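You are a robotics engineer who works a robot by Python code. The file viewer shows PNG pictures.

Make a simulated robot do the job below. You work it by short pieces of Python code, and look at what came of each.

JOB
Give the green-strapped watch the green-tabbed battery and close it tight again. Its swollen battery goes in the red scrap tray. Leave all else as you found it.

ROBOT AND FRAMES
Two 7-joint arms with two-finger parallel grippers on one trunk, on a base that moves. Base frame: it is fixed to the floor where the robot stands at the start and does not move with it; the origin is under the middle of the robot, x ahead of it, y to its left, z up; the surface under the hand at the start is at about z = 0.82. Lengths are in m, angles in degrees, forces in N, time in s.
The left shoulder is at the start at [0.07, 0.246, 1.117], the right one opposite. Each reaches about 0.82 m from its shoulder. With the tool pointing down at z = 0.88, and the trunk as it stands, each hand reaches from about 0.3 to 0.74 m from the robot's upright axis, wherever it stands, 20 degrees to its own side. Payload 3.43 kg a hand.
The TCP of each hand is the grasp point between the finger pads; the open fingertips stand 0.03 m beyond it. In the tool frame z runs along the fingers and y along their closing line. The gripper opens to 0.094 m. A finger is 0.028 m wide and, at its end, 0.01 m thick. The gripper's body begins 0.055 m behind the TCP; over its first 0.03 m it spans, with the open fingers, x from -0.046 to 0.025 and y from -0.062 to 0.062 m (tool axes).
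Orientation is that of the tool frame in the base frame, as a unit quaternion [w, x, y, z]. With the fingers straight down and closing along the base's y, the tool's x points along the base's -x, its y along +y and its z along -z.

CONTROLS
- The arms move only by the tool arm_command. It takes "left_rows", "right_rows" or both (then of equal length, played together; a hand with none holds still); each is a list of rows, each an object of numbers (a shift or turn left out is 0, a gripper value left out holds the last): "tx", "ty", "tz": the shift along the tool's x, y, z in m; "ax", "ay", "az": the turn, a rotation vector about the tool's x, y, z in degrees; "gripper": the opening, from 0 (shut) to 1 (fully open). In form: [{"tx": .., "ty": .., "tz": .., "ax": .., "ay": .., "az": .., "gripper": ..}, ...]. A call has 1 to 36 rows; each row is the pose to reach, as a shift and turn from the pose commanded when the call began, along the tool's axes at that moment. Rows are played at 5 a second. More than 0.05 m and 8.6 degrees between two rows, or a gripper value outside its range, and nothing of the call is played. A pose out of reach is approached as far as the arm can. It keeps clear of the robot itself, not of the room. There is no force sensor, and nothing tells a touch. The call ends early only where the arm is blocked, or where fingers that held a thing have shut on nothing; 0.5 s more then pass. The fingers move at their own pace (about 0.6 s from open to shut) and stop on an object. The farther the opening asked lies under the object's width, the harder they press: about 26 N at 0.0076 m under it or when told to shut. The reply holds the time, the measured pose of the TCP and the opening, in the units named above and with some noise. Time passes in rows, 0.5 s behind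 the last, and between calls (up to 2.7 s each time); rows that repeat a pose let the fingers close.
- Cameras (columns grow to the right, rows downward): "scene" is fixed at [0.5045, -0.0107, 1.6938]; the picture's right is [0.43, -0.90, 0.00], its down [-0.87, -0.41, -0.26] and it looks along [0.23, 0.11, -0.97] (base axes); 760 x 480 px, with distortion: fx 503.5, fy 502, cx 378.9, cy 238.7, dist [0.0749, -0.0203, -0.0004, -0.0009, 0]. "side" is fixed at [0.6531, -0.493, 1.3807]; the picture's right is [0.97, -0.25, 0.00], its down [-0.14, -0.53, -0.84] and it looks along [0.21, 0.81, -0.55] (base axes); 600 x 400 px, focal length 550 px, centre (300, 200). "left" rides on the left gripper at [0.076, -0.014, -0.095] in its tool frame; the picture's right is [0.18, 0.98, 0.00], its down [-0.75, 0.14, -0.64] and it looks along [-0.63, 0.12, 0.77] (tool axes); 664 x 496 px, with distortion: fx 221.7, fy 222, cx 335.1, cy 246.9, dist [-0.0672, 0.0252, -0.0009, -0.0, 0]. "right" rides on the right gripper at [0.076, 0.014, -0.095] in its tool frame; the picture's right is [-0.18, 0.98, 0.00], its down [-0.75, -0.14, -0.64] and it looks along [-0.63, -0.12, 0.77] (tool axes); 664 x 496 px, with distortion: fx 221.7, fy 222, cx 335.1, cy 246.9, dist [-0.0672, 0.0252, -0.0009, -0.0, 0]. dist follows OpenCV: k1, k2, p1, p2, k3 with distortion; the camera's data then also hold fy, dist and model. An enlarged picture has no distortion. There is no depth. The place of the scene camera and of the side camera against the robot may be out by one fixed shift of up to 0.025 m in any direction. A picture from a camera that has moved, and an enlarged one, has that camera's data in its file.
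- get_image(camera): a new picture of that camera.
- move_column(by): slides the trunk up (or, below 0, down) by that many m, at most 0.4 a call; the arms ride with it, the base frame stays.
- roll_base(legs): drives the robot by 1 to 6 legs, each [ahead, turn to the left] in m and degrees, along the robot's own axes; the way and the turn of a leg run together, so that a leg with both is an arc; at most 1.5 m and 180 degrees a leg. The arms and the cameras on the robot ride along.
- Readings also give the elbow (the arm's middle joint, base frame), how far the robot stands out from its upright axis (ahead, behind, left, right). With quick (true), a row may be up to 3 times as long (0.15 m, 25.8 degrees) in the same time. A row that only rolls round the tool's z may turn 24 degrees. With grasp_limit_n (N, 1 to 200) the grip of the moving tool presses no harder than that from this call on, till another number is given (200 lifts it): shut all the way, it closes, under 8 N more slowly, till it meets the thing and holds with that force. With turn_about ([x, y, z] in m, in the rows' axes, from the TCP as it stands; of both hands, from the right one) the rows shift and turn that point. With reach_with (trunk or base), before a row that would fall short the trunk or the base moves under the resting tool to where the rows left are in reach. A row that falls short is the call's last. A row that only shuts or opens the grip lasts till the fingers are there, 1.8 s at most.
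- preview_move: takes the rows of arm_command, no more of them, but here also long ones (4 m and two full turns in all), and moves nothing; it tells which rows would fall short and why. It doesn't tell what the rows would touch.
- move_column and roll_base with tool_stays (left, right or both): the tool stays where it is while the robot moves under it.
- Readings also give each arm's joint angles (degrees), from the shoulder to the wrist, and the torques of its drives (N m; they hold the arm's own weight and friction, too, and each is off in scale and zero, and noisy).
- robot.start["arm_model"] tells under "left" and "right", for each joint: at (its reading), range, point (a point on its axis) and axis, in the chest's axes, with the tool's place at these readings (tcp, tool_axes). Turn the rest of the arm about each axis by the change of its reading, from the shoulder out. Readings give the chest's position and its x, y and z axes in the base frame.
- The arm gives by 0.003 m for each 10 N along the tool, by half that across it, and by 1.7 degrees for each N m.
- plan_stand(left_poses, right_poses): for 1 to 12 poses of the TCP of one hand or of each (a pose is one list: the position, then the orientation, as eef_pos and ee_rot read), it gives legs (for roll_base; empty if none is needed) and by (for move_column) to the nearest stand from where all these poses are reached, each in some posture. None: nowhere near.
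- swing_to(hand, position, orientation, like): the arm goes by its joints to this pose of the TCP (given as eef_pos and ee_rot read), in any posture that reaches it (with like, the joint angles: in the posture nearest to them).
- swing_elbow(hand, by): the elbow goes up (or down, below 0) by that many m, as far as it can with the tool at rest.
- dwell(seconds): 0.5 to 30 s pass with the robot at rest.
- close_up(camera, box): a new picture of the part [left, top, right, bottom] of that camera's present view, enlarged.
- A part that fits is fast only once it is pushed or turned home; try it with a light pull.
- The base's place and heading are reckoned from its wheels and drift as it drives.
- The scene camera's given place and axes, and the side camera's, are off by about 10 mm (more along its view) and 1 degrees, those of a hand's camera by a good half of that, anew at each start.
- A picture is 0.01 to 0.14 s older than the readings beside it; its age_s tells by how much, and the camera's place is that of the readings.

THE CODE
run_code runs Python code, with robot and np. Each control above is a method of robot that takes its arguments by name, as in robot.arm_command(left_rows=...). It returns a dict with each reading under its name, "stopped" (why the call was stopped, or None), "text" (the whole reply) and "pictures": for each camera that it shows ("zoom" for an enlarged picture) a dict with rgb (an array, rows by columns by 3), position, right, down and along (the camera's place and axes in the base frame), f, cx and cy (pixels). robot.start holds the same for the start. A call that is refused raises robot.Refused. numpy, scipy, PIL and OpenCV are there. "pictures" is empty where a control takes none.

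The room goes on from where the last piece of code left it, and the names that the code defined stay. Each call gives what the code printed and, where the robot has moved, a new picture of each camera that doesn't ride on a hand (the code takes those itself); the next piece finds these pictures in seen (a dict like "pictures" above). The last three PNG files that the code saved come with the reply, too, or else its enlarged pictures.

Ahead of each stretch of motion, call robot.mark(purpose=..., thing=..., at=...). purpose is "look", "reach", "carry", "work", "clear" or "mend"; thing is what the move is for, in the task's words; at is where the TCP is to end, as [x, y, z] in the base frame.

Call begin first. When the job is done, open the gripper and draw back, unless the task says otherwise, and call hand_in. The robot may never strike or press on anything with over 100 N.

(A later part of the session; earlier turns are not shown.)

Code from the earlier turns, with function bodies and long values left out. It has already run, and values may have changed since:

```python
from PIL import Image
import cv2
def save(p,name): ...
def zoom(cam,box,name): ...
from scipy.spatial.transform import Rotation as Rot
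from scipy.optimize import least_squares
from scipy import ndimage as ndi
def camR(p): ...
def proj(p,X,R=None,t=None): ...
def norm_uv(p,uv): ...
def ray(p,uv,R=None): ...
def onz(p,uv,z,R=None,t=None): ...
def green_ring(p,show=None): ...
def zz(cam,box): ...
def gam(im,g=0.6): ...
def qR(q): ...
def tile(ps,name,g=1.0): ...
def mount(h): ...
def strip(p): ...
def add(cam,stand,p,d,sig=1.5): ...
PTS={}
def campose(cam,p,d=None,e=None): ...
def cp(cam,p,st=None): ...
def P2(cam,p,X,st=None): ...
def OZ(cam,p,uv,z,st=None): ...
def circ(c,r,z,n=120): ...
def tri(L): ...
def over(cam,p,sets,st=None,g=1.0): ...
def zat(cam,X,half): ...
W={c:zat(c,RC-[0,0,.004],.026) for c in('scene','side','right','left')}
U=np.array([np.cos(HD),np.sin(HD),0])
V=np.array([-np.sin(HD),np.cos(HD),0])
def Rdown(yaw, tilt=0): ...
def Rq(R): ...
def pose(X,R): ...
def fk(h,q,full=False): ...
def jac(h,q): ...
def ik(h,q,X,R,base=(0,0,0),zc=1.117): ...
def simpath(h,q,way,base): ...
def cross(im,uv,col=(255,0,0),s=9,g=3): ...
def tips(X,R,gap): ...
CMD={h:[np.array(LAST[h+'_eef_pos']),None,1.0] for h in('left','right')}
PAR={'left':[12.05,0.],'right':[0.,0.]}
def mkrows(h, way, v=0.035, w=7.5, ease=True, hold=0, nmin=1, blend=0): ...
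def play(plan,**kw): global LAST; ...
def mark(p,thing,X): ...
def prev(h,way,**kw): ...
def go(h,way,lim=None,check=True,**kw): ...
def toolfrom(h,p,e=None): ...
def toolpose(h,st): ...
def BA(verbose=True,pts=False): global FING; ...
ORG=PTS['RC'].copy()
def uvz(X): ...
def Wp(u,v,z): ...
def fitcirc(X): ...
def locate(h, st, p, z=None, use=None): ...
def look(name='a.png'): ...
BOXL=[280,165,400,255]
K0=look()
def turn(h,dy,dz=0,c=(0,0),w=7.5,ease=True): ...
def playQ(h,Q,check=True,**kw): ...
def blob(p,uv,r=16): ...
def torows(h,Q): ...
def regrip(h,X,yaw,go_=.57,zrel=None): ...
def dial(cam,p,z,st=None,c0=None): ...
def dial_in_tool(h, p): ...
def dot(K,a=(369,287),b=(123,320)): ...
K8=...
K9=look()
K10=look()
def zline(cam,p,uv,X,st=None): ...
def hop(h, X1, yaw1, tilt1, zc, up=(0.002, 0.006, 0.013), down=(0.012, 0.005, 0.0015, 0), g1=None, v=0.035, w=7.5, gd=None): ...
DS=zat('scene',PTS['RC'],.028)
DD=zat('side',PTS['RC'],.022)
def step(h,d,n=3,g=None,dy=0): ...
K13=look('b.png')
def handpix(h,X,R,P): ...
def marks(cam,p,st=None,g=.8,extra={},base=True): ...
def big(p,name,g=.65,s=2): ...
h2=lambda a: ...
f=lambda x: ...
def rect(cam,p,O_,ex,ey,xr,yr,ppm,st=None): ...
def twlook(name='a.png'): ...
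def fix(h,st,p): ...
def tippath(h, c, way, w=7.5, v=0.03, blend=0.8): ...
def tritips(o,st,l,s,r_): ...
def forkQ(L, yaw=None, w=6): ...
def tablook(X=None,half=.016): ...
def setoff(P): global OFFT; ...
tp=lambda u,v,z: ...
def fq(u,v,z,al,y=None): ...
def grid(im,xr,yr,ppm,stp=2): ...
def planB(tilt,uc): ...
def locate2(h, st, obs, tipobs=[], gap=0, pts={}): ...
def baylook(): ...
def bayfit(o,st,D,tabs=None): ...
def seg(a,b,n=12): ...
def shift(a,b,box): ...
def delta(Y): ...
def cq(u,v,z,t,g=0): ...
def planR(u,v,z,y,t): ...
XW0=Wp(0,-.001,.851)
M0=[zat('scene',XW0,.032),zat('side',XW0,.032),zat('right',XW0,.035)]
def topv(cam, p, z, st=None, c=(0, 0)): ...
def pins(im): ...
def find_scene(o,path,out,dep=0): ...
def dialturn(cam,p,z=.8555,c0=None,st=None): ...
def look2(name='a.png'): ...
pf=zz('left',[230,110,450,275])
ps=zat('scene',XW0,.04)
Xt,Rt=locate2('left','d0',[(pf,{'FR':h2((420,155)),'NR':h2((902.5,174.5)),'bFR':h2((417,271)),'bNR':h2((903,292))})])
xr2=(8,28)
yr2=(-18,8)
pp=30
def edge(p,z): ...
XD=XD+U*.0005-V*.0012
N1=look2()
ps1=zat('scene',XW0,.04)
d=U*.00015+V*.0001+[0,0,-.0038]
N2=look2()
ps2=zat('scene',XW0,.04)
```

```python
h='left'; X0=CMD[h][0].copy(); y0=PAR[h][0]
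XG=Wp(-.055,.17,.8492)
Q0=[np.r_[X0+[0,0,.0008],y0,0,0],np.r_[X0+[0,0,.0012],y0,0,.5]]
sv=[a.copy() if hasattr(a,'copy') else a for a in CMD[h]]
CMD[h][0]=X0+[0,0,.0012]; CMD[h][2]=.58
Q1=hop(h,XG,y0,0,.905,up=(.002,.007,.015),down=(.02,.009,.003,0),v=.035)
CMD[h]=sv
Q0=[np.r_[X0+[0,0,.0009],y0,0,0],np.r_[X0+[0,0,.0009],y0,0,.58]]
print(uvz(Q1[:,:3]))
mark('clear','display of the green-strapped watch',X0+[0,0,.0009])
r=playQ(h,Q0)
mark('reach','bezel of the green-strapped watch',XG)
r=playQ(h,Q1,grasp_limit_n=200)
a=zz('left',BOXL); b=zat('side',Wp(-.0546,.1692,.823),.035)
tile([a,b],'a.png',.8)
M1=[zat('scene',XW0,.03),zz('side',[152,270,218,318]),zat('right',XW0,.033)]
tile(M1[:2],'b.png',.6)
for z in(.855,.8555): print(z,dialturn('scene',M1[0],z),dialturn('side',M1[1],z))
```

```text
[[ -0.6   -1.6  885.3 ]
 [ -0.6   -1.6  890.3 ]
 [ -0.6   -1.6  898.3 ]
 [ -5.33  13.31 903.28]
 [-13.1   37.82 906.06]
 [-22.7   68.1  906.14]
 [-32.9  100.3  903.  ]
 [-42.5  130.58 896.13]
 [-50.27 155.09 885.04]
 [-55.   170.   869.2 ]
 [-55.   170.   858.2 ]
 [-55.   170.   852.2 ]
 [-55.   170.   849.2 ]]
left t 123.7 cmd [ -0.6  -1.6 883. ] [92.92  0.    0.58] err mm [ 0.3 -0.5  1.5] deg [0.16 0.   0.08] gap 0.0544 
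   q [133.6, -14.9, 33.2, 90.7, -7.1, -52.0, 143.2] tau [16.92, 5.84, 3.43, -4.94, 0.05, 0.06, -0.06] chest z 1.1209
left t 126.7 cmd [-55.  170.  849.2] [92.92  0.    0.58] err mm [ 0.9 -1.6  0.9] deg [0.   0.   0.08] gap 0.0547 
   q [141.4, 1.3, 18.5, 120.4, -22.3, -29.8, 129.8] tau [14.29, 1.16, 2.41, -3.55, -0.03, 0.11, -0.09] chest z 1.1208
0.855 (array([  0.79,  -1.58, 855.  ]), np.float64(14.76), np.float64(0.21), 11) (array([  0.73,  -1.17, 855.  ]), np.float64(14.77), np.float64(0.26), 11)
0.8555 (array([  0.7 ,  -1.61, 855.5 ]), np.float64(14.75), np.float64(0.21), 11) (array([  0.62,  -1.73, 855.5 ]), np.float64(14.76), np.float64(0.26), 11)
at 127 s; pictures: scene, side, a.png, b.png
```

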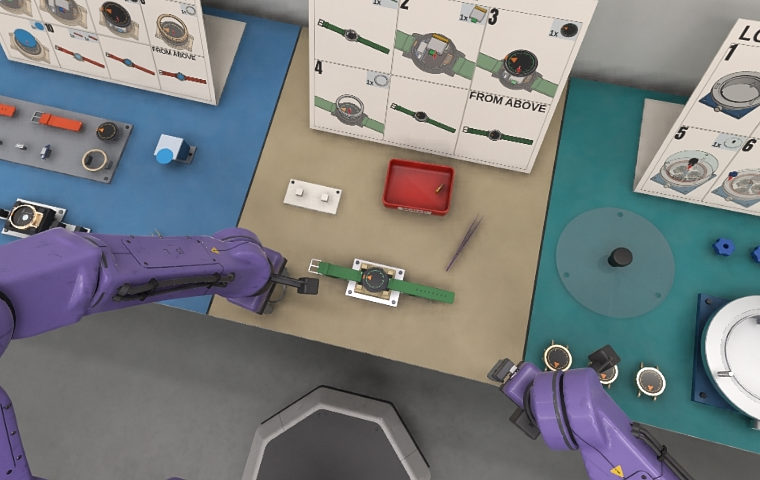

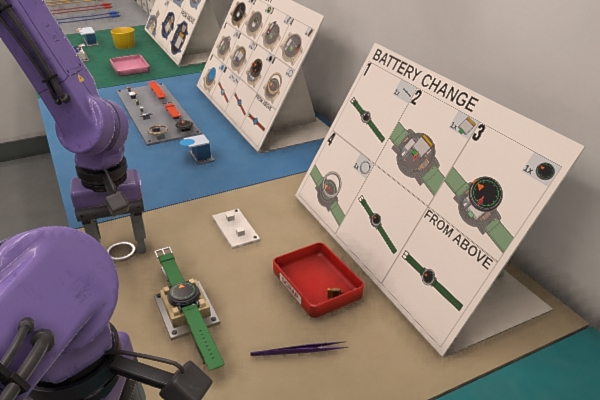

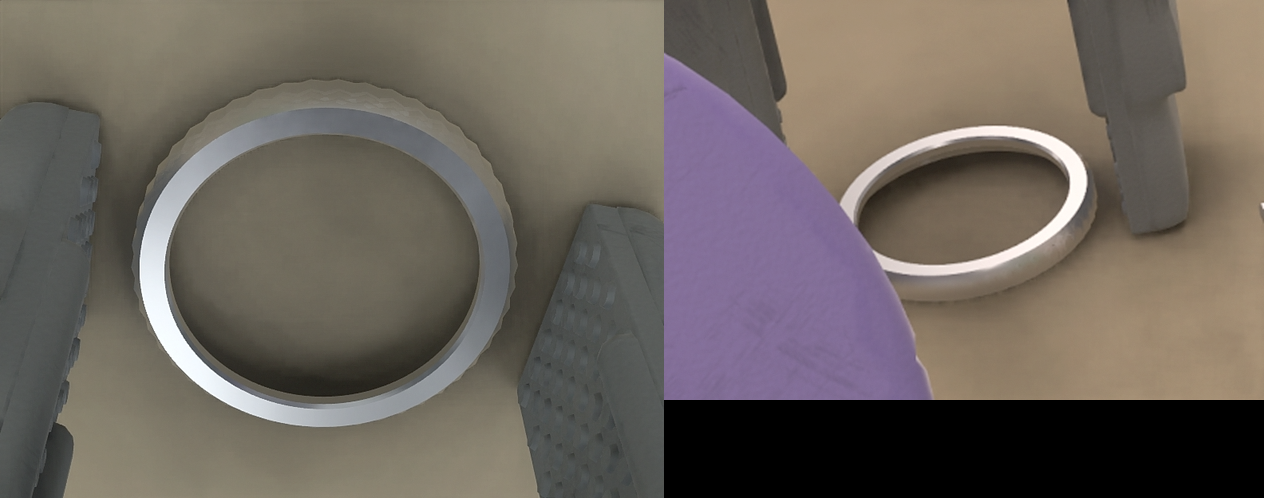

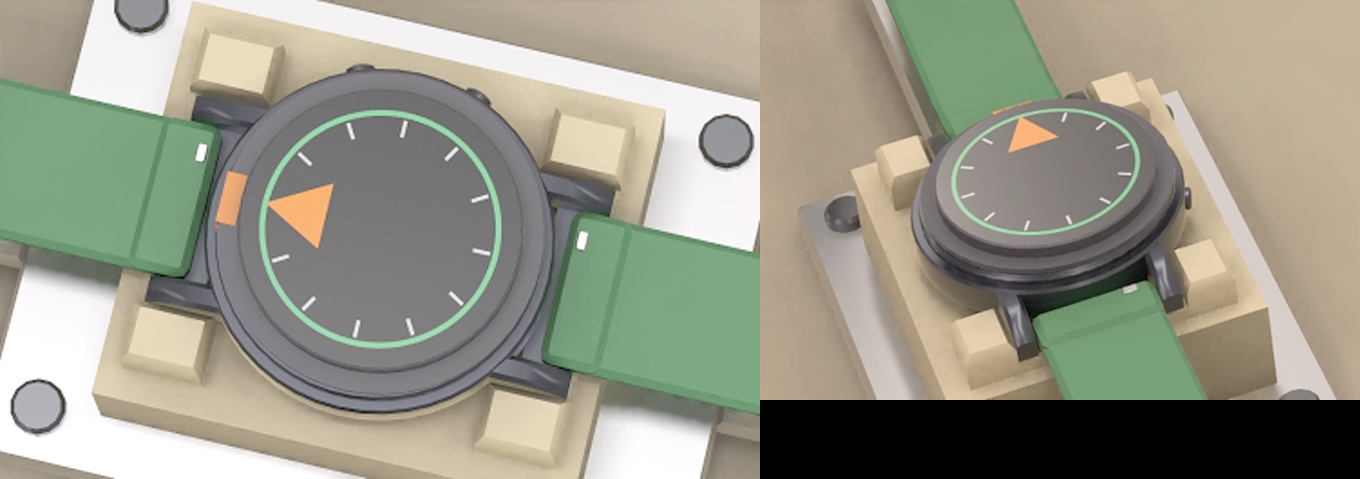

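```python
def dialplane(ps_,pd_,z=.8554):
    a=dial('scene',ps_,z)[0]; b=dial('side',pd_,z)[0]
    X=np.array([uvz(tri([('scene',ps_,a[n]),('side',pd_,b[n])])[0])[0] for n in a if n in b and n!='RC'])
    c=uvz(tri([('scene',ps_,a['RC']),('side',pd_,b['RC'])])[0])[0]
    s=np.linalg.lstsq(np.c_[X[:,:2]-c[:2],np.ones(len(X))],X[:,2],rcond=None)[0]
    return c,np.degrees(s[:2]).round(2),round(s[2],2),len(X)
print('now',dialplane(M1[0],M1[1])); print('before',dialplane(DS,DD)); print('closed',dialplane(W['scene'],W['side']))
print(pins(topv('scene',M1[0],.850)))
BZ1=a
tile([a,K0[0],K10[0]],'a.png',.8)
```

```text
now (array([  0.68,  -1.6 , 855.39]), array([ 0.08, -0.04]), np.float64(855.4), 11)
before (array([  0.12,  -0.32, 855.38]), array([ 0.04, -0.22]), np.float64(855.38), 11)
closed (array([  0.66,  -1.08, 855.42]), array([-0.  , -0.12]), np.float64(855.4), 11)
([[6.0, 23.02], [6.01, -26.23]], array([ 6.01, -1.6 ]), np.float64(0.01))
at 127 s; pictures: a.png
```

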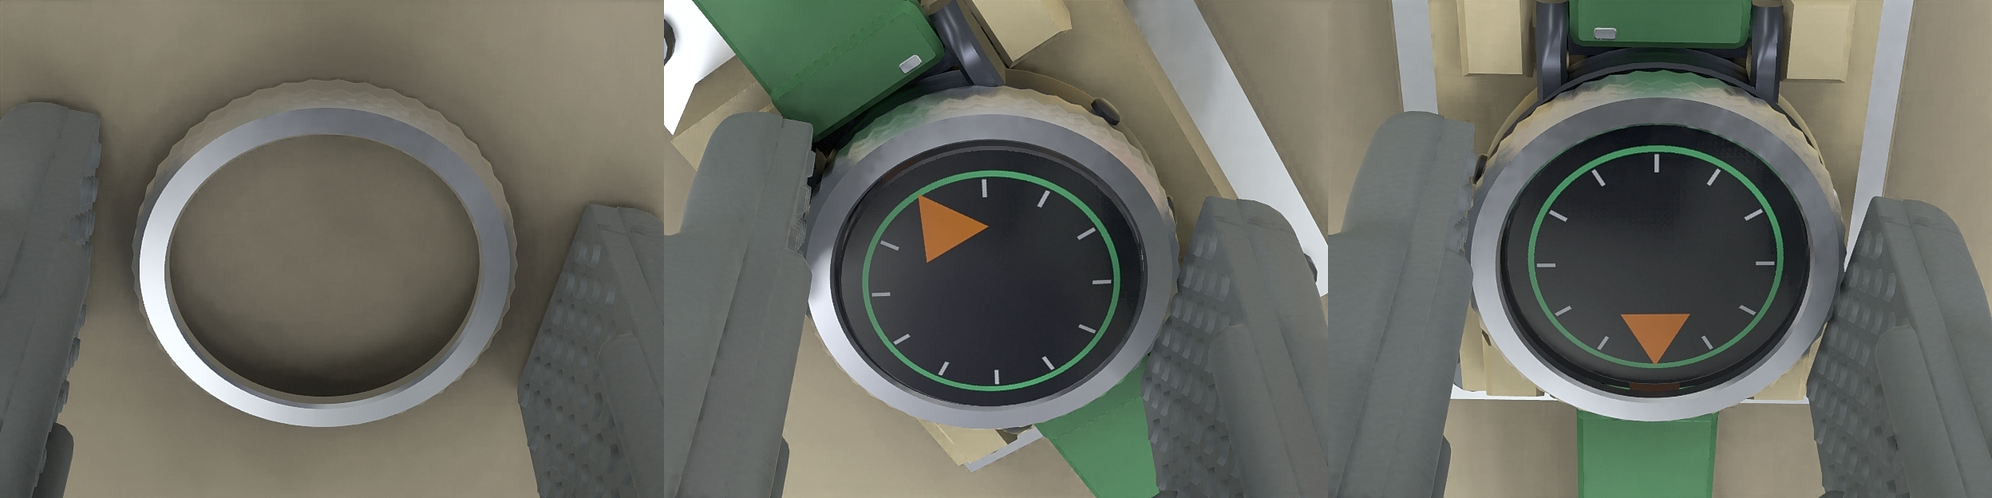

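```python
def edgefit(p,projf,c0,circles,free=(0,1,2),its=(7,4,2.5),draw=False):
    # circles: [(r,dz,a0,a1)], mm and degrees in a local frame; projf maps local mm points to pixels
    im=ndi.gaussian_filter(p['rgb'].astype(float),(.8,.8,0)); c=np.r_[np.array(c0,float),0,0][:5]
    A=np.vstack([np.c_[np.full(len(t),r),np.full(len(t),dz),t] for r,dz,a0,a1 in circles for t in [np.radians(np.arange(a0,a1,3))]])
    def pts(c,dr=0): return projf(c[:3]+Rot.from_rotvec(np.radians([c[3],c[4],0])).apply(np.c_[(A[:,0]+dr)*np.cos(A[:,2]),(A[:,0]+dr)*np.sin(A[:,2]),A[:,1]]))
    for w_ in its:
        uv=pts(c); A[:,2]+=.01; tg=pts(c)-uv; A[:,2]-=.01; nr=np.c_[tg[:,1],-tg[:,0]]; nr/=np.linalg.norm(nr,axis=1)[:,None]
        s=np.arange(-w_,w_+.01,.25); G=uv[:,None]+nr[:,None]*s[None,:,None]
        v_=np.stack([ndi.map_coordinates(im[...,k],[G[...,1],G[...,0]],order=1) for k in range(3)],-1)
        g=np.linalg.norm(np.gradient(ndi.gaussian_filter1d(v_,2,axis=1),axis=1),axis=2); tgt=uv+nr*s[g.argmax(1)][:,None]
        def f(x):
            cc=c.copy(); cc[list(free)]=x; return ((pts(cc)-tgt)*nr).sum(1)
        so=least_squares(f,c[list(free)],loss='cauchy',f_scale=.6); c[list(free)]=so.x
    out=np.ascontiguousarray(gam(p['rgb'],.8))
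    for u,v in pts(c): cv2.circle(out,(int(u*8),int(v*8)),7,(255,0,0),-1,cv2.LINE_AA,3)
    return c.round(2),round(np.median(np.abs(so.fun)),2),{'rgb':out}
def bez_in_tool(p,c0=(0,0,27),free=(0,1,2)):
    Xt,Rt=toolfrom('left',p); R,t=cp('left',p)
    return edgefit(p,lambda L:proj(p,Xt+L@Rt.T/1000,R,t),c0,[(21.5,0,-70,70),(21.5,0,115,245),(18.5,0,0,360)],free)
ims=[]
for p,c0 in((BZ1,(0,0,27)),(K0[0],(-1,0,27)),(K10[0],(1.3,0,26.5))):
    c,e,im=bez_in_tool(p,c0); print(c,e,bez_in_tool(p,c[:3],(0,1,2,3,4))[:2]); ims.append(im)
print(dial_in_tool('left',K0[0]),dial_in_tool('left',K10[0]))
tile(ims,'a.png')
```

```text
[ 0.15 -0.28 25.53  0.    0.  ] 0.4 (array([ 0.26, -0.3 , 25.34, -0.38,  0.25]), np.float64(0.35))
[-0.65 -0.04 26.07  0.    0.  ] 0.49 (array([-0.48, -0.06, 25.78,  0.09,  0.4 ]), np.float64(0.36))
[ 1.11 -0.15 25.71  0.    0.  ] 0.6 (array([ 0.76, -0.07, 26.35,  0.24, -1.03]), np.float64(0.39))
(array([-0.97,  0.33, 26.36]), np.float64(0.03), 12, np.float64(0.15)) (array([ 0.5 ,  0.15, 29.32]), np.float64(1.43), 12, np.float64(0.15))
at 127 s; pictures: a.png
```

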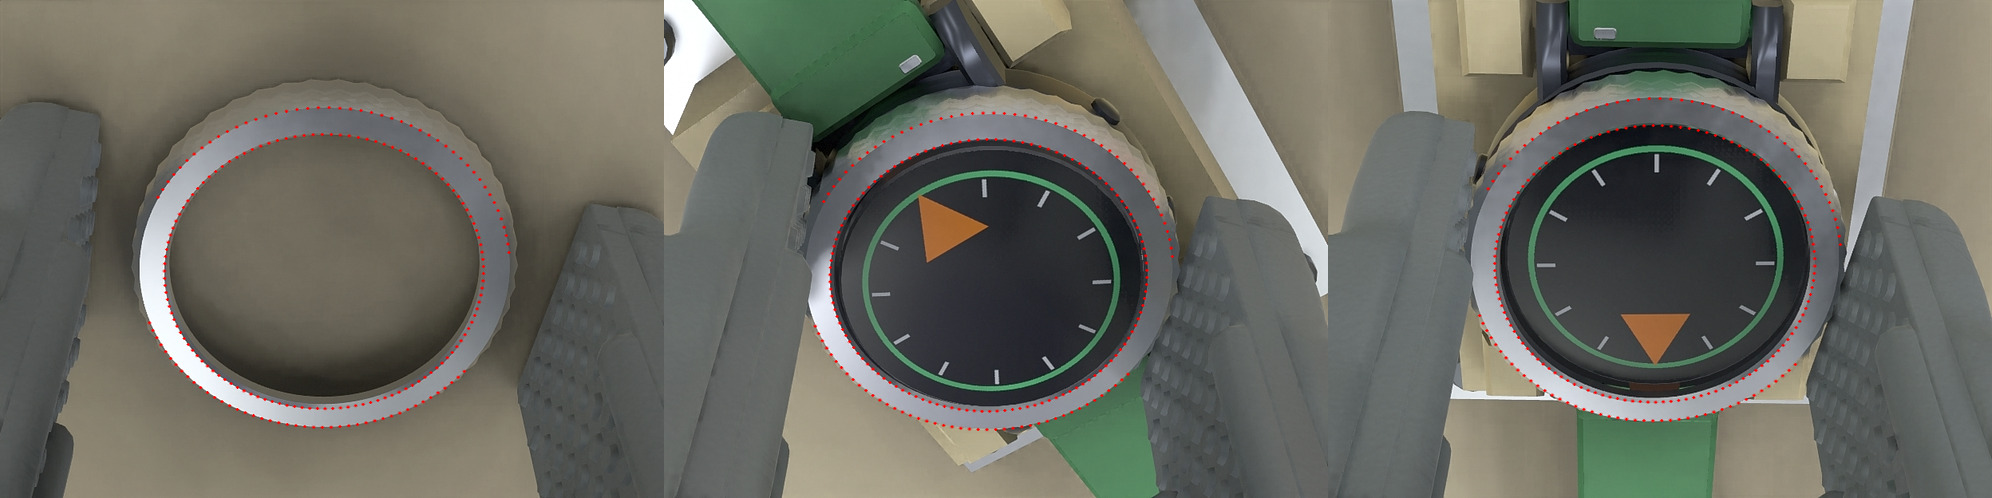

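```python
h='left'
r=playQ(h,[np.r_[CMD[h][0],PAR[h],0]],grasp_limit_n=200)
BZ2=zz('left',BOXL); c,e,im=bez_in_tool(BZ2,(0,0,25.7)); print(c,e)
gap=r['left']['gripper_opening'] if isinstance(r,dict) and 'left' in r and 'gripper_opening' in r['left'] else None
print([k for k in r] if isinstance(r,dict) else type(r))
XBZ=Wp(-.0004,-.0011,.8815)
if abs(c[0])<1.2 and abs(c[1])<1:
    Q=hop(h,XBZ+[0,0,.0065],PAR[h][0],0,.915,up=(.002,.008,.02,.038),down=(.018,.008,.0025,0),v=.035)
    print(uvz(Q[:,:3]))
    mark('carry','bezel of the green-strapped watch',XBZ)
    r=playQ(h,Q)
    N3=look2(); ps3=zat('scene',XW0,.04); pf3=zz('left',[230,110,450,275])
    print(bez_in_tool(N3[0],(0,0,25.7))[:2],bez_in_tool(N3[0],(0,0,25.7),(0,1,2,3,4))[:2])
    tile([edge(W['scene'],.8555),edge(ps3,.8633)],'b.png',.8); big(pf3,'c.png',.8)
```

```text
left t 127.7 cmd [-55.  170.  849.2] [92.92  0.    0.  ] err mm [ 1.  -1.7  0.9] deg [0.   0.   0.08] gap 0.0441 
   q [141.3, 1.3, 18.5, 120.4, -22.3, -29.8, 129.8] tau [14.62, 1.82, 2.65, -3.44, 0.05, 0.13, -0.02] chest z 1.1208
[ 0.11 -0.03 24.97  0.    0.  ] 0.38
['stopped', 'text', 'clock', 'left_eef_pos', 'left_ee_rot', 'left_finger_gap', 'left_joint angles', 'left_joint torques', 'left_elbow', 'right_eef_pos', 'right_ee_rot', 'right_finger_gap', 'right_joint angles', 'right_joint torques', 'right_elbow', "left joints allow a turn about the tool's z of", 'trunk travel left (down, up)', 'robot x, y, heading', 'stands out', 'chest position', 'chest axes', 'pictures']
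[[-55.   170.   851.2 ]
 [-55.   170.   857.2 ]
 [-55.   170.   869.2 ]
 [-55.   170.   887.2 ]
 [-50.26 155.13 899.72]
 [-42.46 130.69 908.41]
 [-32.82 100.5  913.61]
 [-22.58  68.4  915.64]
 [-12.94  38.21 914.83]
 [ -5.14  13.77 911.5 ]
 [ -0.4   -1.1  906.  ]
 [ -0.4   -1.1  896.  ]
 [ -0.4   -1.1  890.5 ]
 [ -0.4   -1.1  888.  ]]
left t 130.9 cmd [ -0.4  -1.1 888. ] [92.92  0.    0.  ] err mm [-0.9 -1.8  0.3] deg [0.16 0.   0.08] gap 0.0441 
   q [134.1, -14.7, 33.4, 91.1, -6.9, -52.3, 143.2] tau [15.81, 5.79, 3.09, -4.82, -0.05, 0.21, -0.03] chest z 1.1212
(array([ 0.17, -0.03, 24.87,  0.  ,  0.  ]), np.float64(0.43)) (array([ 0.32, -0.05, 24.6 ,  0.03,  0.37]), np.float64(0.39))
at 131 s; pictures: scene, side, a.png, b.png, c.png
```

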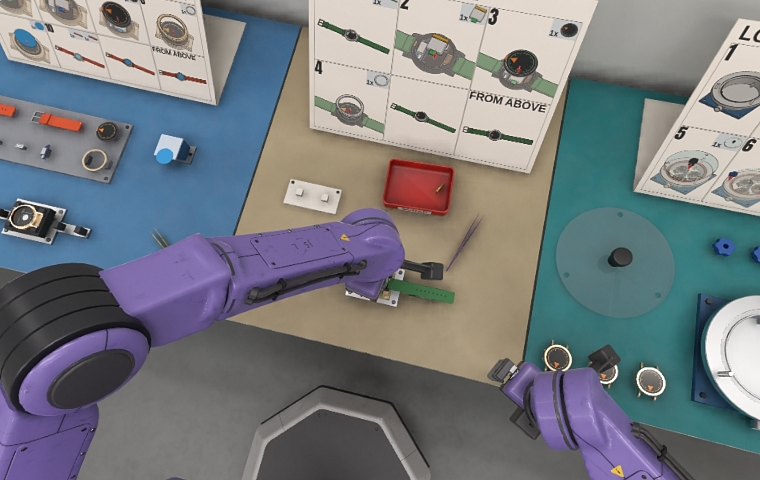

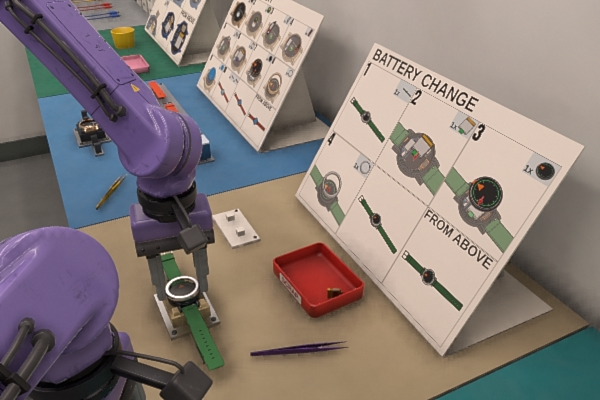

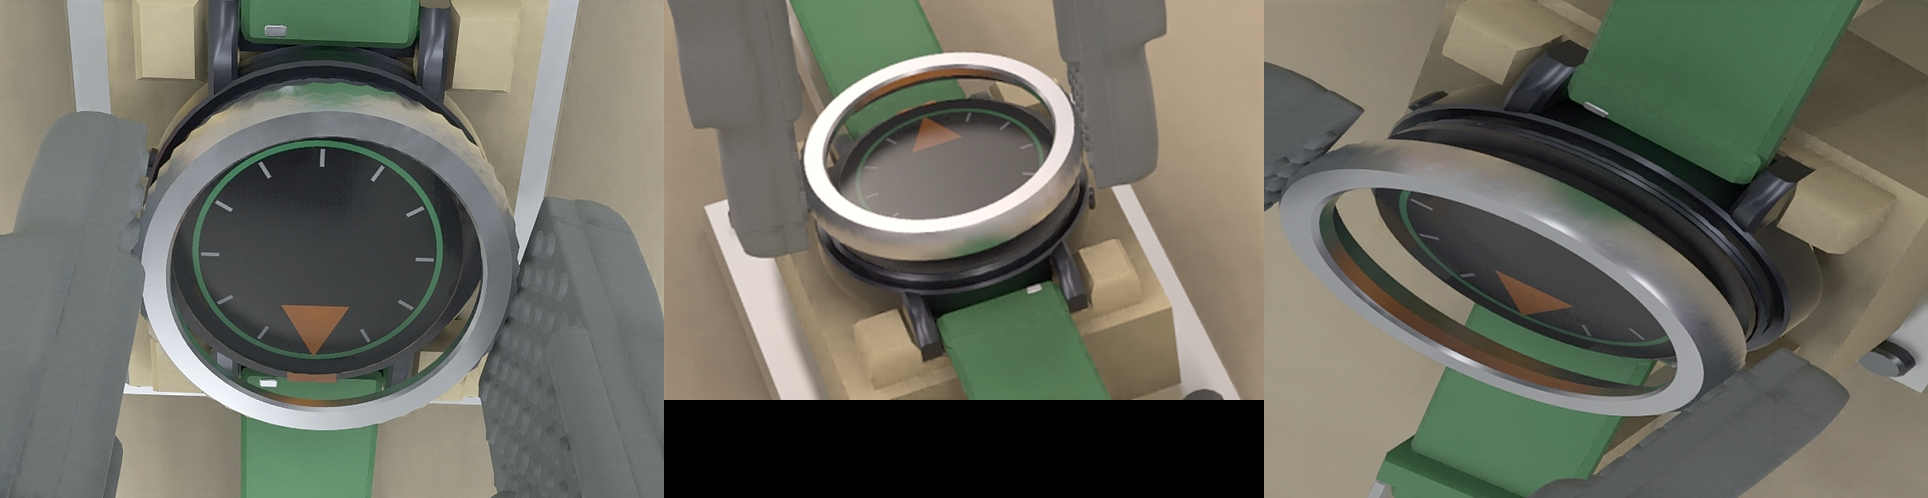

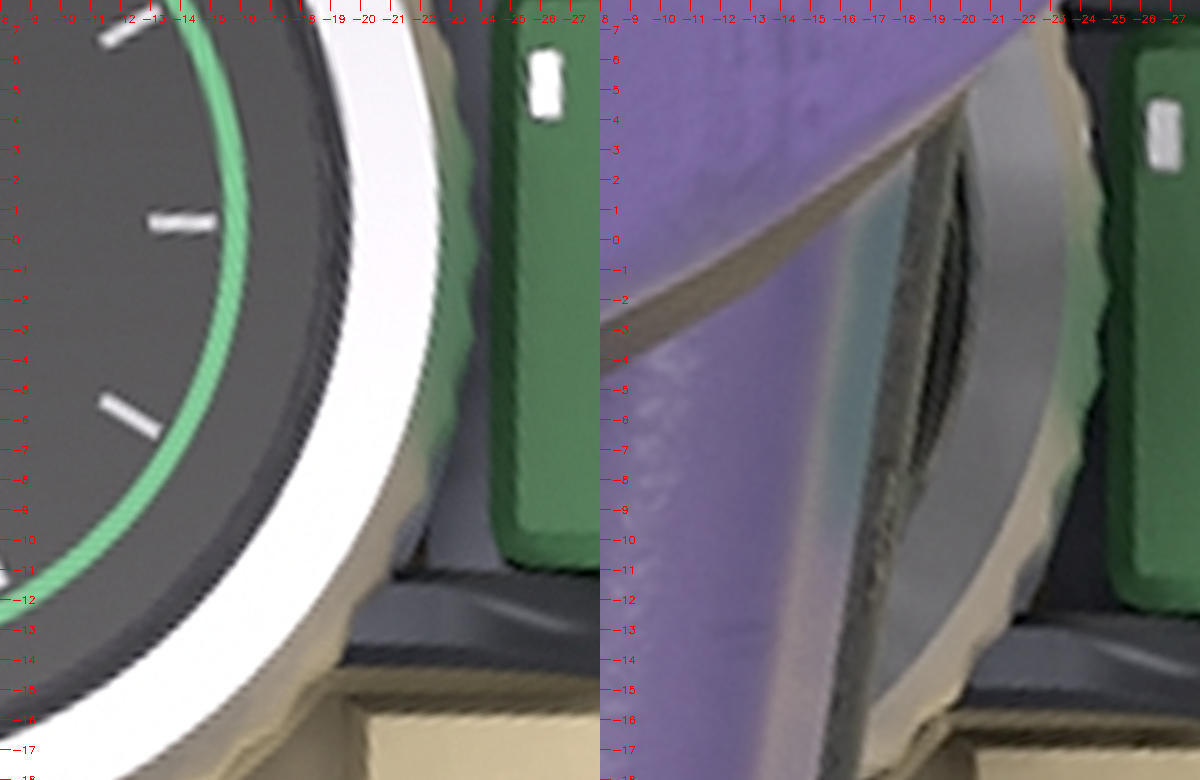

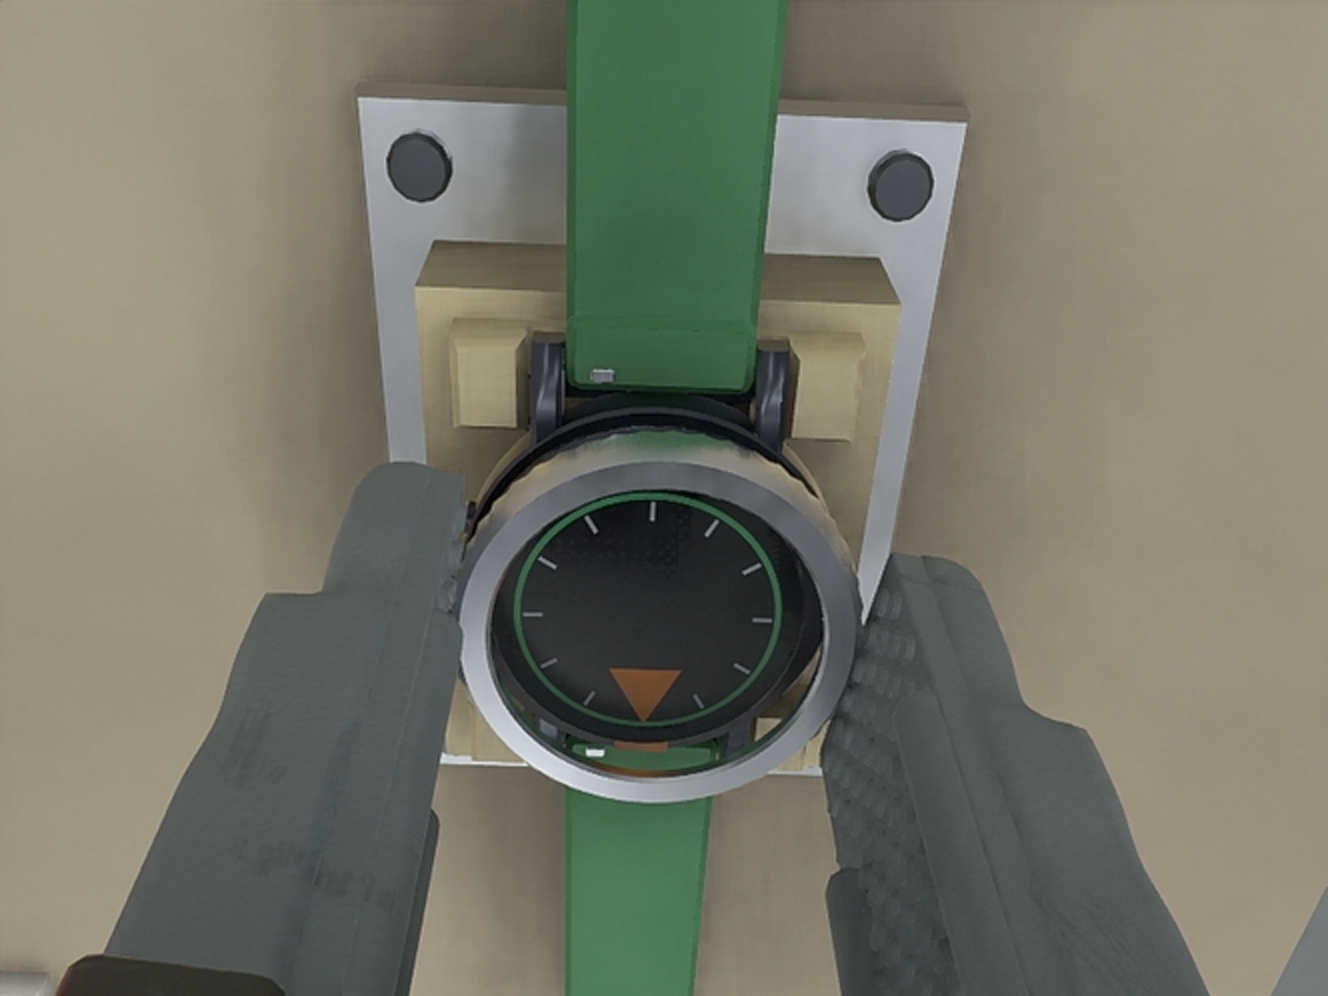

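```python
def bez_world(cam,p,c0,free=(0,1),circles=[(21.5,0,0,360),(18.5,0,0,360)],st=None):
    return edgefit(p,lambda L:P2(cam,p,ORG*[1,1,0]+(np.outer(L[:,0],U)+np.outer(L[:,1],V)+np.outer(L[:,2],[0,0,1]))/1000,st),c0,circles,free)
print(dial_in_tool('left',N3[0]))
print('closed',bez_world('side',W['side'],(.66,-1.1,855.4))[:2],bez_world('scene',W['scene'],(.66,-1.1,855.4))[:2])
for z in(863,863.3,863.6,864):
    c,e,im=bez_world('side',N3[1],(.3,-1.9-(z-863.3)*1.13,z)); c2,e2,im2=bez_world('scene',ps3,(.3,-1.9,z),circles=[(21.5,0,225,285),(18.5,0,250,280)])
    print(z,c,e,c2,e2)
tile([im,im2],'a.png')
```

```text
(array([-0.55, -0.85, 32.35]), np.float64(0.37), 12, np.float64(0.14))
closed (array([  0.61,  -1.31, 855.4 ,   0.  ,   0.  ]), np.float64(0.27)) (array([  0.6,  -1.1, 855.4,   0. ,   0. ]), np.float64(0.63))
863 [ -0.37  -2.42 863.     0.     0.  ] 0.25 [ -0.23  -1.98 863.     0.     0.  ] 0.24
863.3 [ -0.43  -2.75 863.3    0.     0.  ] 0.24 [ -0.29  -1.99 863.3    0.     0.  ] 0.26
863.6 [ -0.49  -3.09 863.6    0.     0.  ] 0.24 [ -0.34  -2.01 863.6    0.     0.  ] 0.24
864 [ -0.58  -3.55 864.     0.     0.  ] 0.25 [ -0.4   -2.03 864.     0.     0.  ] 0.24
at 131 s; pictures: a.png
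```

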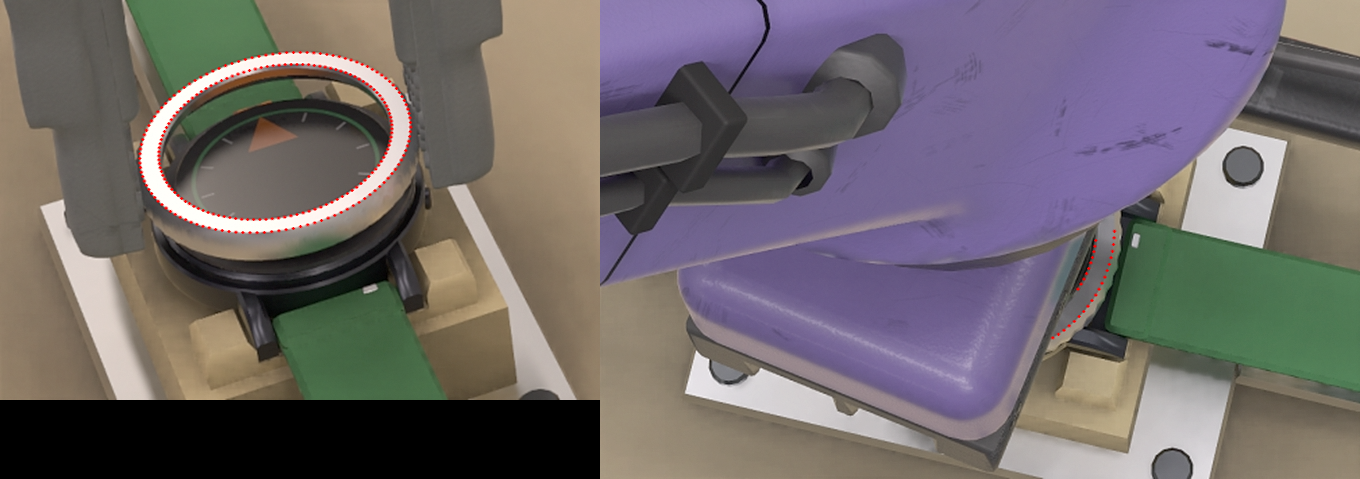

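```python
d=U*.0009+V*.0005+[0,0,-.0034]
mark('carry','bezel of the green-strapped watch',CMD['left'][0]+d+[0,0,-.003])
r=playQ('left',step('left',d,3))
def bezcheck(z0,name='a.png'):
    N=look2(name); ps_=zat('scene',XW0,.04)
    dt=dial_in_tool('left',N[0]); bt=bez_in_tool(N[0],(dt[0][0],dt[0][1],25.3)); print('dial in tool',dt,'bezel in tool',bt[:2],bez_in_tool(N[0],bt[0][:3],(0,1,2,3,4))[0])
    return N,ps_
N4,ps4=bezcheck(859.4)
for z in(859,859.4,859.8):
    c,e,im=bez_world('side',N4[1],(.5,-1.8-(z-859.4)*1.13,z)); c2,e2,im2=bez_world('scene',ps4,(.5,-1.6,z),circles=[(21.5,0,225,285),(18.5,0,250,280)])
    print(z,c,e,c2,e2)
```

```text
left t 131.8 cmd [  0.5  -0.6 884.6] [92.92  0.    0.  ] err mm [-1.1 -1.2  0.7] deg [0.   0.   0.08] gap 0.0441 
   q [133.6, -14.9, 33.1, 90.7, -6.9, -52.0, 143.0] tau [15.98, 5.62, 2.48, -5.31, -0.04, 0.1, -0.1] chest z 1.1212
dial in tool (array([-0.28,  0.22, 29.47]), np.float64(0.29), 12, np.float64(0.14)) bezel in tool (array([ 0.13, -0.01, 24.92,  0.  ,  0.  ]), np.float64(0.39)) [ 0.31 -0.04 24.6   0.12  0.39]
859 [  0.82  -1.03 859.     0.     0.  ] 0.26 [  0.93  -1.64 859.     0.     0.  ] 0.27
859.4 [  0.74  -1.47 859.4    0.     0.  ] 0.26 [  0.87  -1.66 859.4    0.     0.  ] 0.26
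859.8 [  0.66  -1.93 859.8    0.     0.  ] 0.25 [  0.81  -1.67 859.8    0.     0.  ] 0.27
at 132 s; pictures: scene, side, a.png
```

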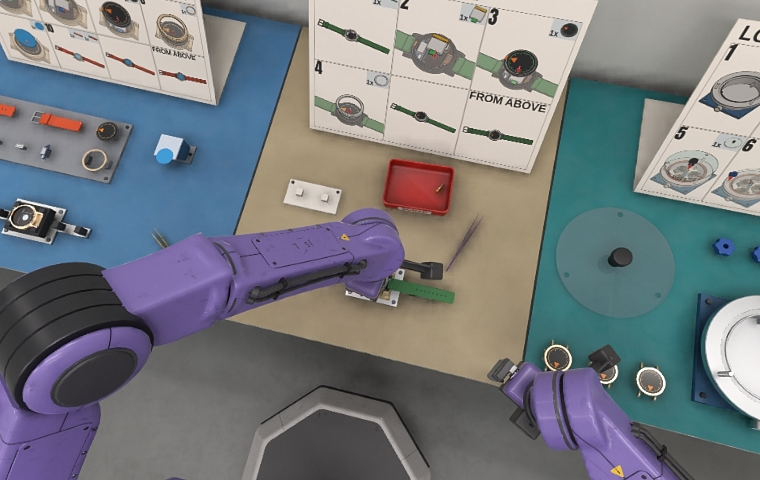

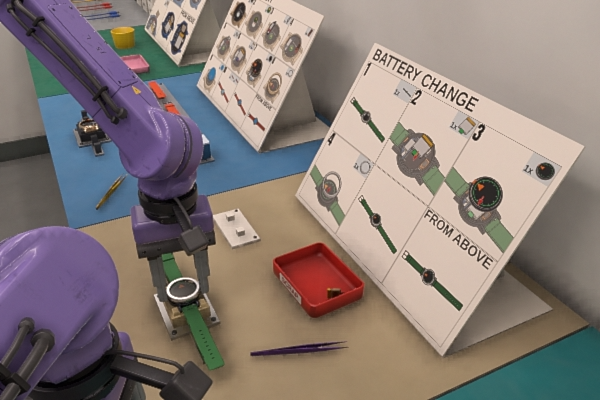

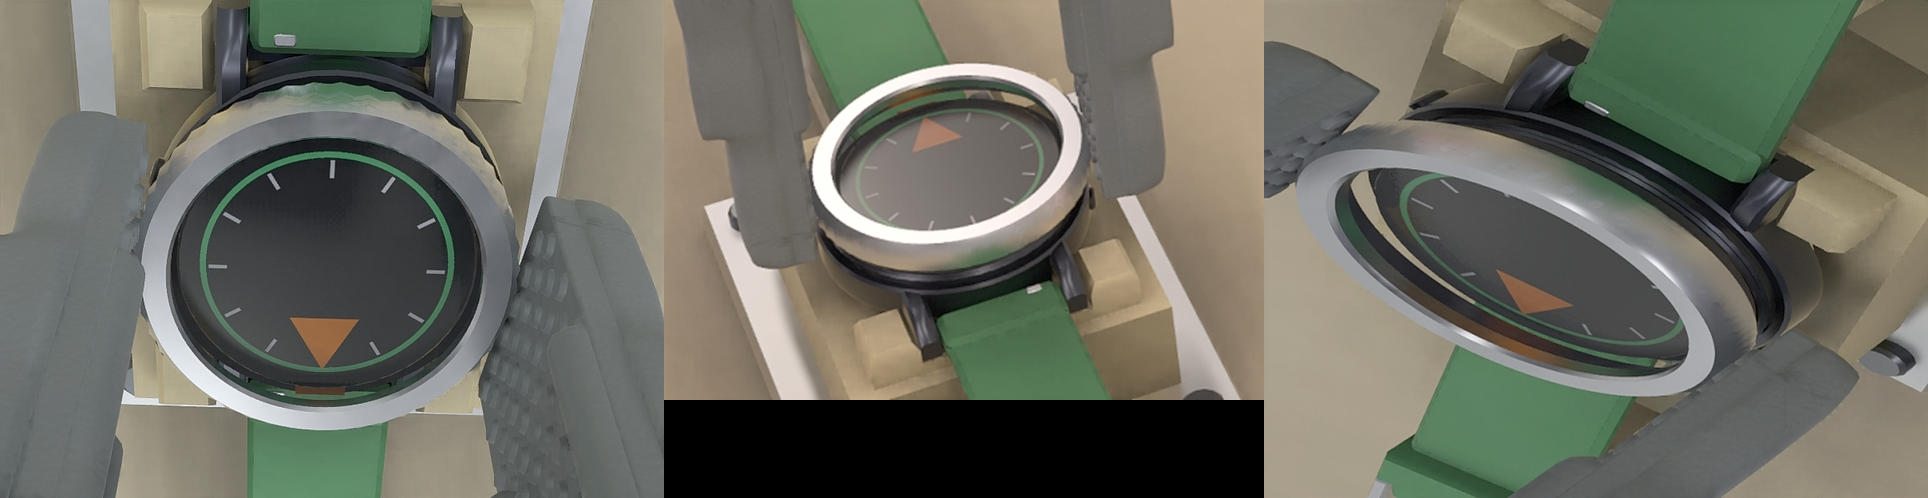

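```python
d=-U*.0002+V*.0001+[0,0,-.0038]
mark('carry','bezel of the green-strapped watch',CMD['left'][0]+d)
r=playQ('left',step('left',d,4))
N5,ps5=bezcheck(856.6)
for z in(856.2,856.6,857):
    c,e,im=bez_world('side',N5[1],(.5,-1.8-(z-856.6)*1.13,z)); c2,e2,im2=bez_world('scene',ps5,(.5,-1.6,z),circles=[(21.5,0,225,285),(18.5,0,250,280)])
    print(z,c,e,c2,e2)
print(dialturn('side',N5[1],.8554))
tile([N5[1],K9[1],K8[1]],'b.png',.7)
```

```text
left t 132.6 cmd [  0.3  -0.5 880.8] [92.92  0.    0.  ] err mm [ 0.3 -1.4  1.5] deg [0.16 0.   0.08] gap 0.0441 
   q [133.2, -15.1, 32.9, 90.5, -7.0, -51.8, 142.9] tau [15.36, 4.66, 3.09, -5.17, 0.17, 0.15, 0.05] chest z 1.1213
dial in tool (array([ 0.16, -0.18, 26.52]), np.float64(0.52), 12, np.float64(0.17)) bezel in tool (array([ 0.17, -0.03, 24.86,  0.  ,  0.  ]), np.float64(0.4)) [ 0.27 -0.05 24.66  0.03  0.31]
856.2 [  1.    -1.31 856.2    0.     0.  ] 0.27 [  1.17  -1.84 856.2    0.     0.  ] 0.23
856.6 [  0.92  -1.76 856.6    0.     0.  ] 0.26 [  1.1   -1.86 856.6    0.     0.  ] 0.24
857 [  0.84  -2.2  857.     0.     0.  ] 0.25 [  1.04  -1.88 857.     0.     0.  ] 0.23
(array([  1.14,  -2.05, 855.4 ]), np.float64(14.75), np.float64(0.52), 11)
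at 133 s; pictures: scene, side, a.png, b.png
```

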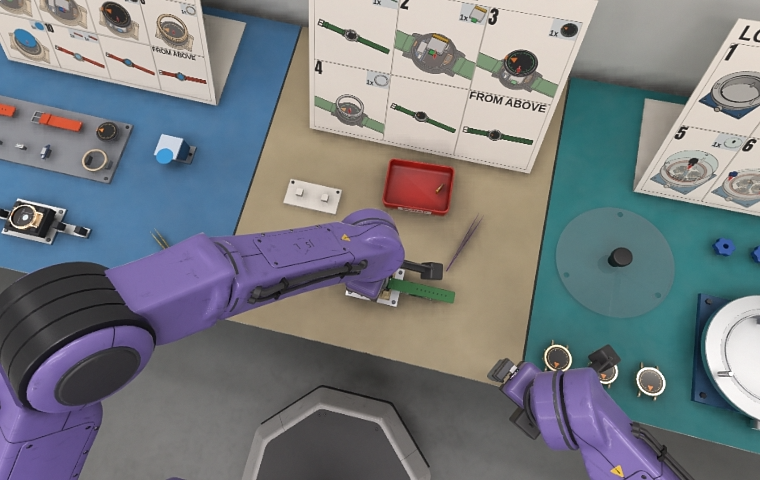

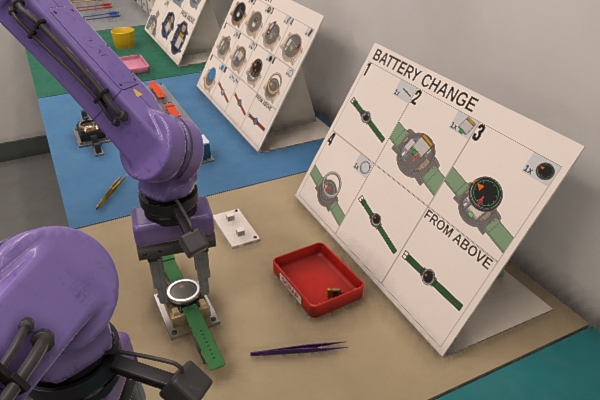

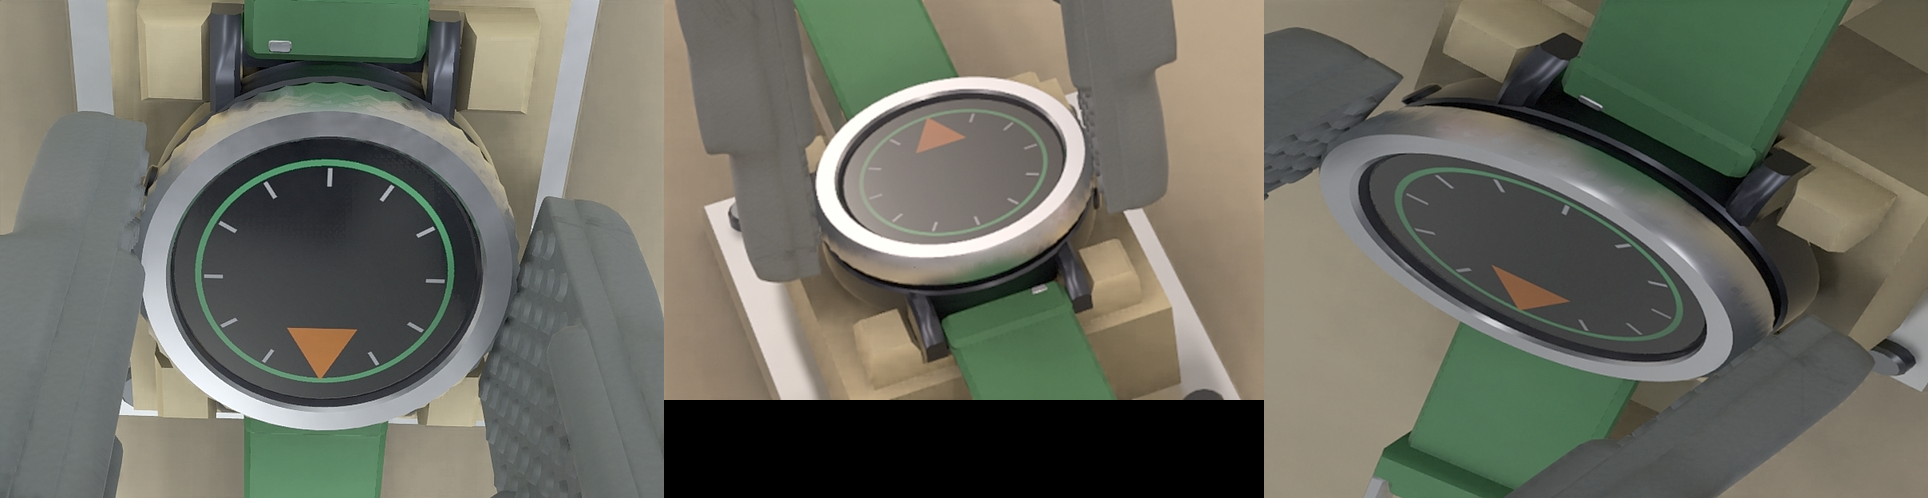

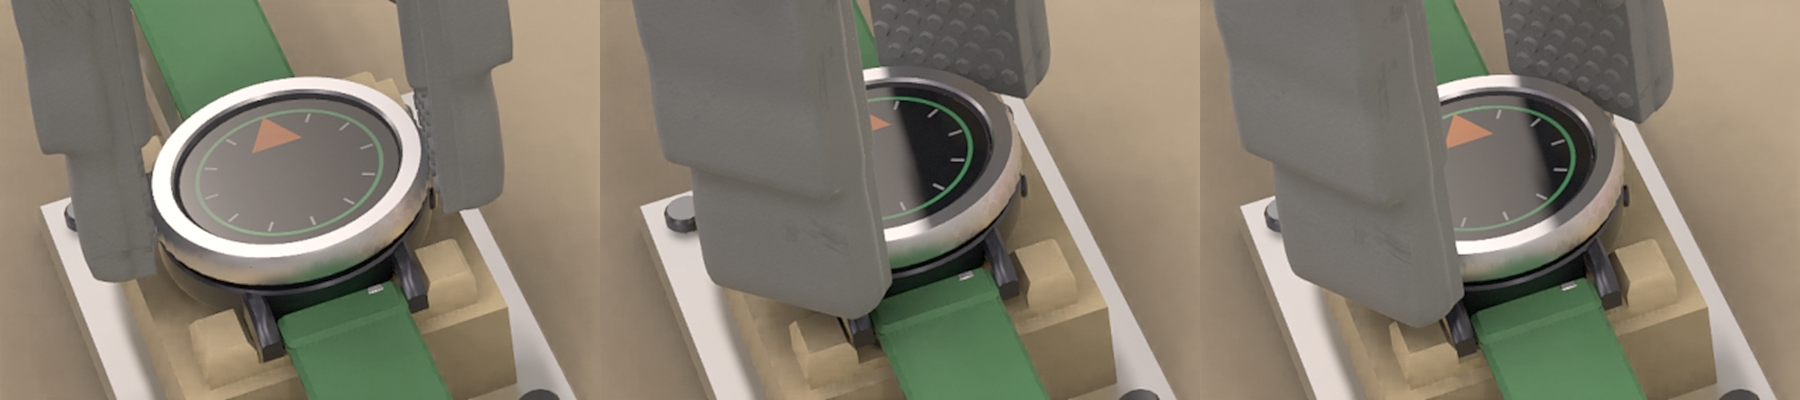

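```python
print('strap pin',uvz(tri([('scene',M1[0],(582,240)),('side',M1[1],(1130-760,288.5))])[0]), 'holder centre',uvz(np.mean([PTS[k] for k in('bFL','bFR','bNL','bNR')],0)))
h='left'
def stroke(dy,dz,c=(0,0),sh=(0,0),w=8.4):
    Q=turn('left',dy,dz,c=c,w=w); s=np.minimum(1,np.arange(1,len(Q)+1)/8)[:,None]
    Q[:,:3]+=s*(U*sh[0]+V*sh[1]); return Q
Q=stroke(-271,-.0006,sh=(-.0006,.0003)); print(len(Q))
mark('work','bezel of the green-strapped watch',Q[-1,:3])
r=playQ(h,Q)
TOT=271
N6,ps6=bezcheck(856.3)
print(dialturn('side',N6[1],.8554))
tile([ps6],'b.png',.7)
```

```text
strap pin [[  6.43 -26.17 847.79]] holder centre [[  0.74  -1.11 840.35]]
35
left t 140.1 cmd [ -0.3  -0.2 880.2] [-178.08    0.      0.  ] err mm [ 0.3 -1.1 -0.2] deg [-0.23 -0.12 -0.09] gap 0.0441 
   q [94.0, 13.7, 77.9, 91.0, -58.1, -94.0, -85.5] tau [16.6, 0.48, 10.21, -0.37, -0.02, 0.08, -0.09] chest z 1.1203
dial in tool (array([ 0.31,  0.2 , 25.84]), np.float64(-0.67), 12, np.float64(0.15)) bezel in tool (array([ 0.26, -0.04, 24.75,  0.  ,  0.  ]), np.float64(0.48)) [ 0.29 -0.05 24.69  0.1   0.11]
Traceback (most recent call last):
  File "code133", line 11, in <module>
    print(dialturn('side',N6[1],.8554))
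          ~~~~~~~~^^^^^^^^^^^^^^^^^^^^
  File "code119", line 4, in dialturn
    d,c,rad=dial(cam,p,z,st,c0); an=[]
            ~~~~^^^^^^^^^^^^^^^
  File "code39", line 6, in dial
    k=np.abs(np.linalg.norm((X-c)[:,:2],axis=1)-rad)<tol; c,rad=fitcirc(X[k])
                                                                ~~~~~~~^^^^^^
  File "code27", line 61, in fitcirc
    return np.r_[s[:2],X[0,2]],np.sqrt(s[2]+s[0]**2+s[1]**2)
                       ~^^^^^
IndexError: index 0 is out of bounds for axis 0 with size 0
at 140 s; pictures: scene, side, a.png
```

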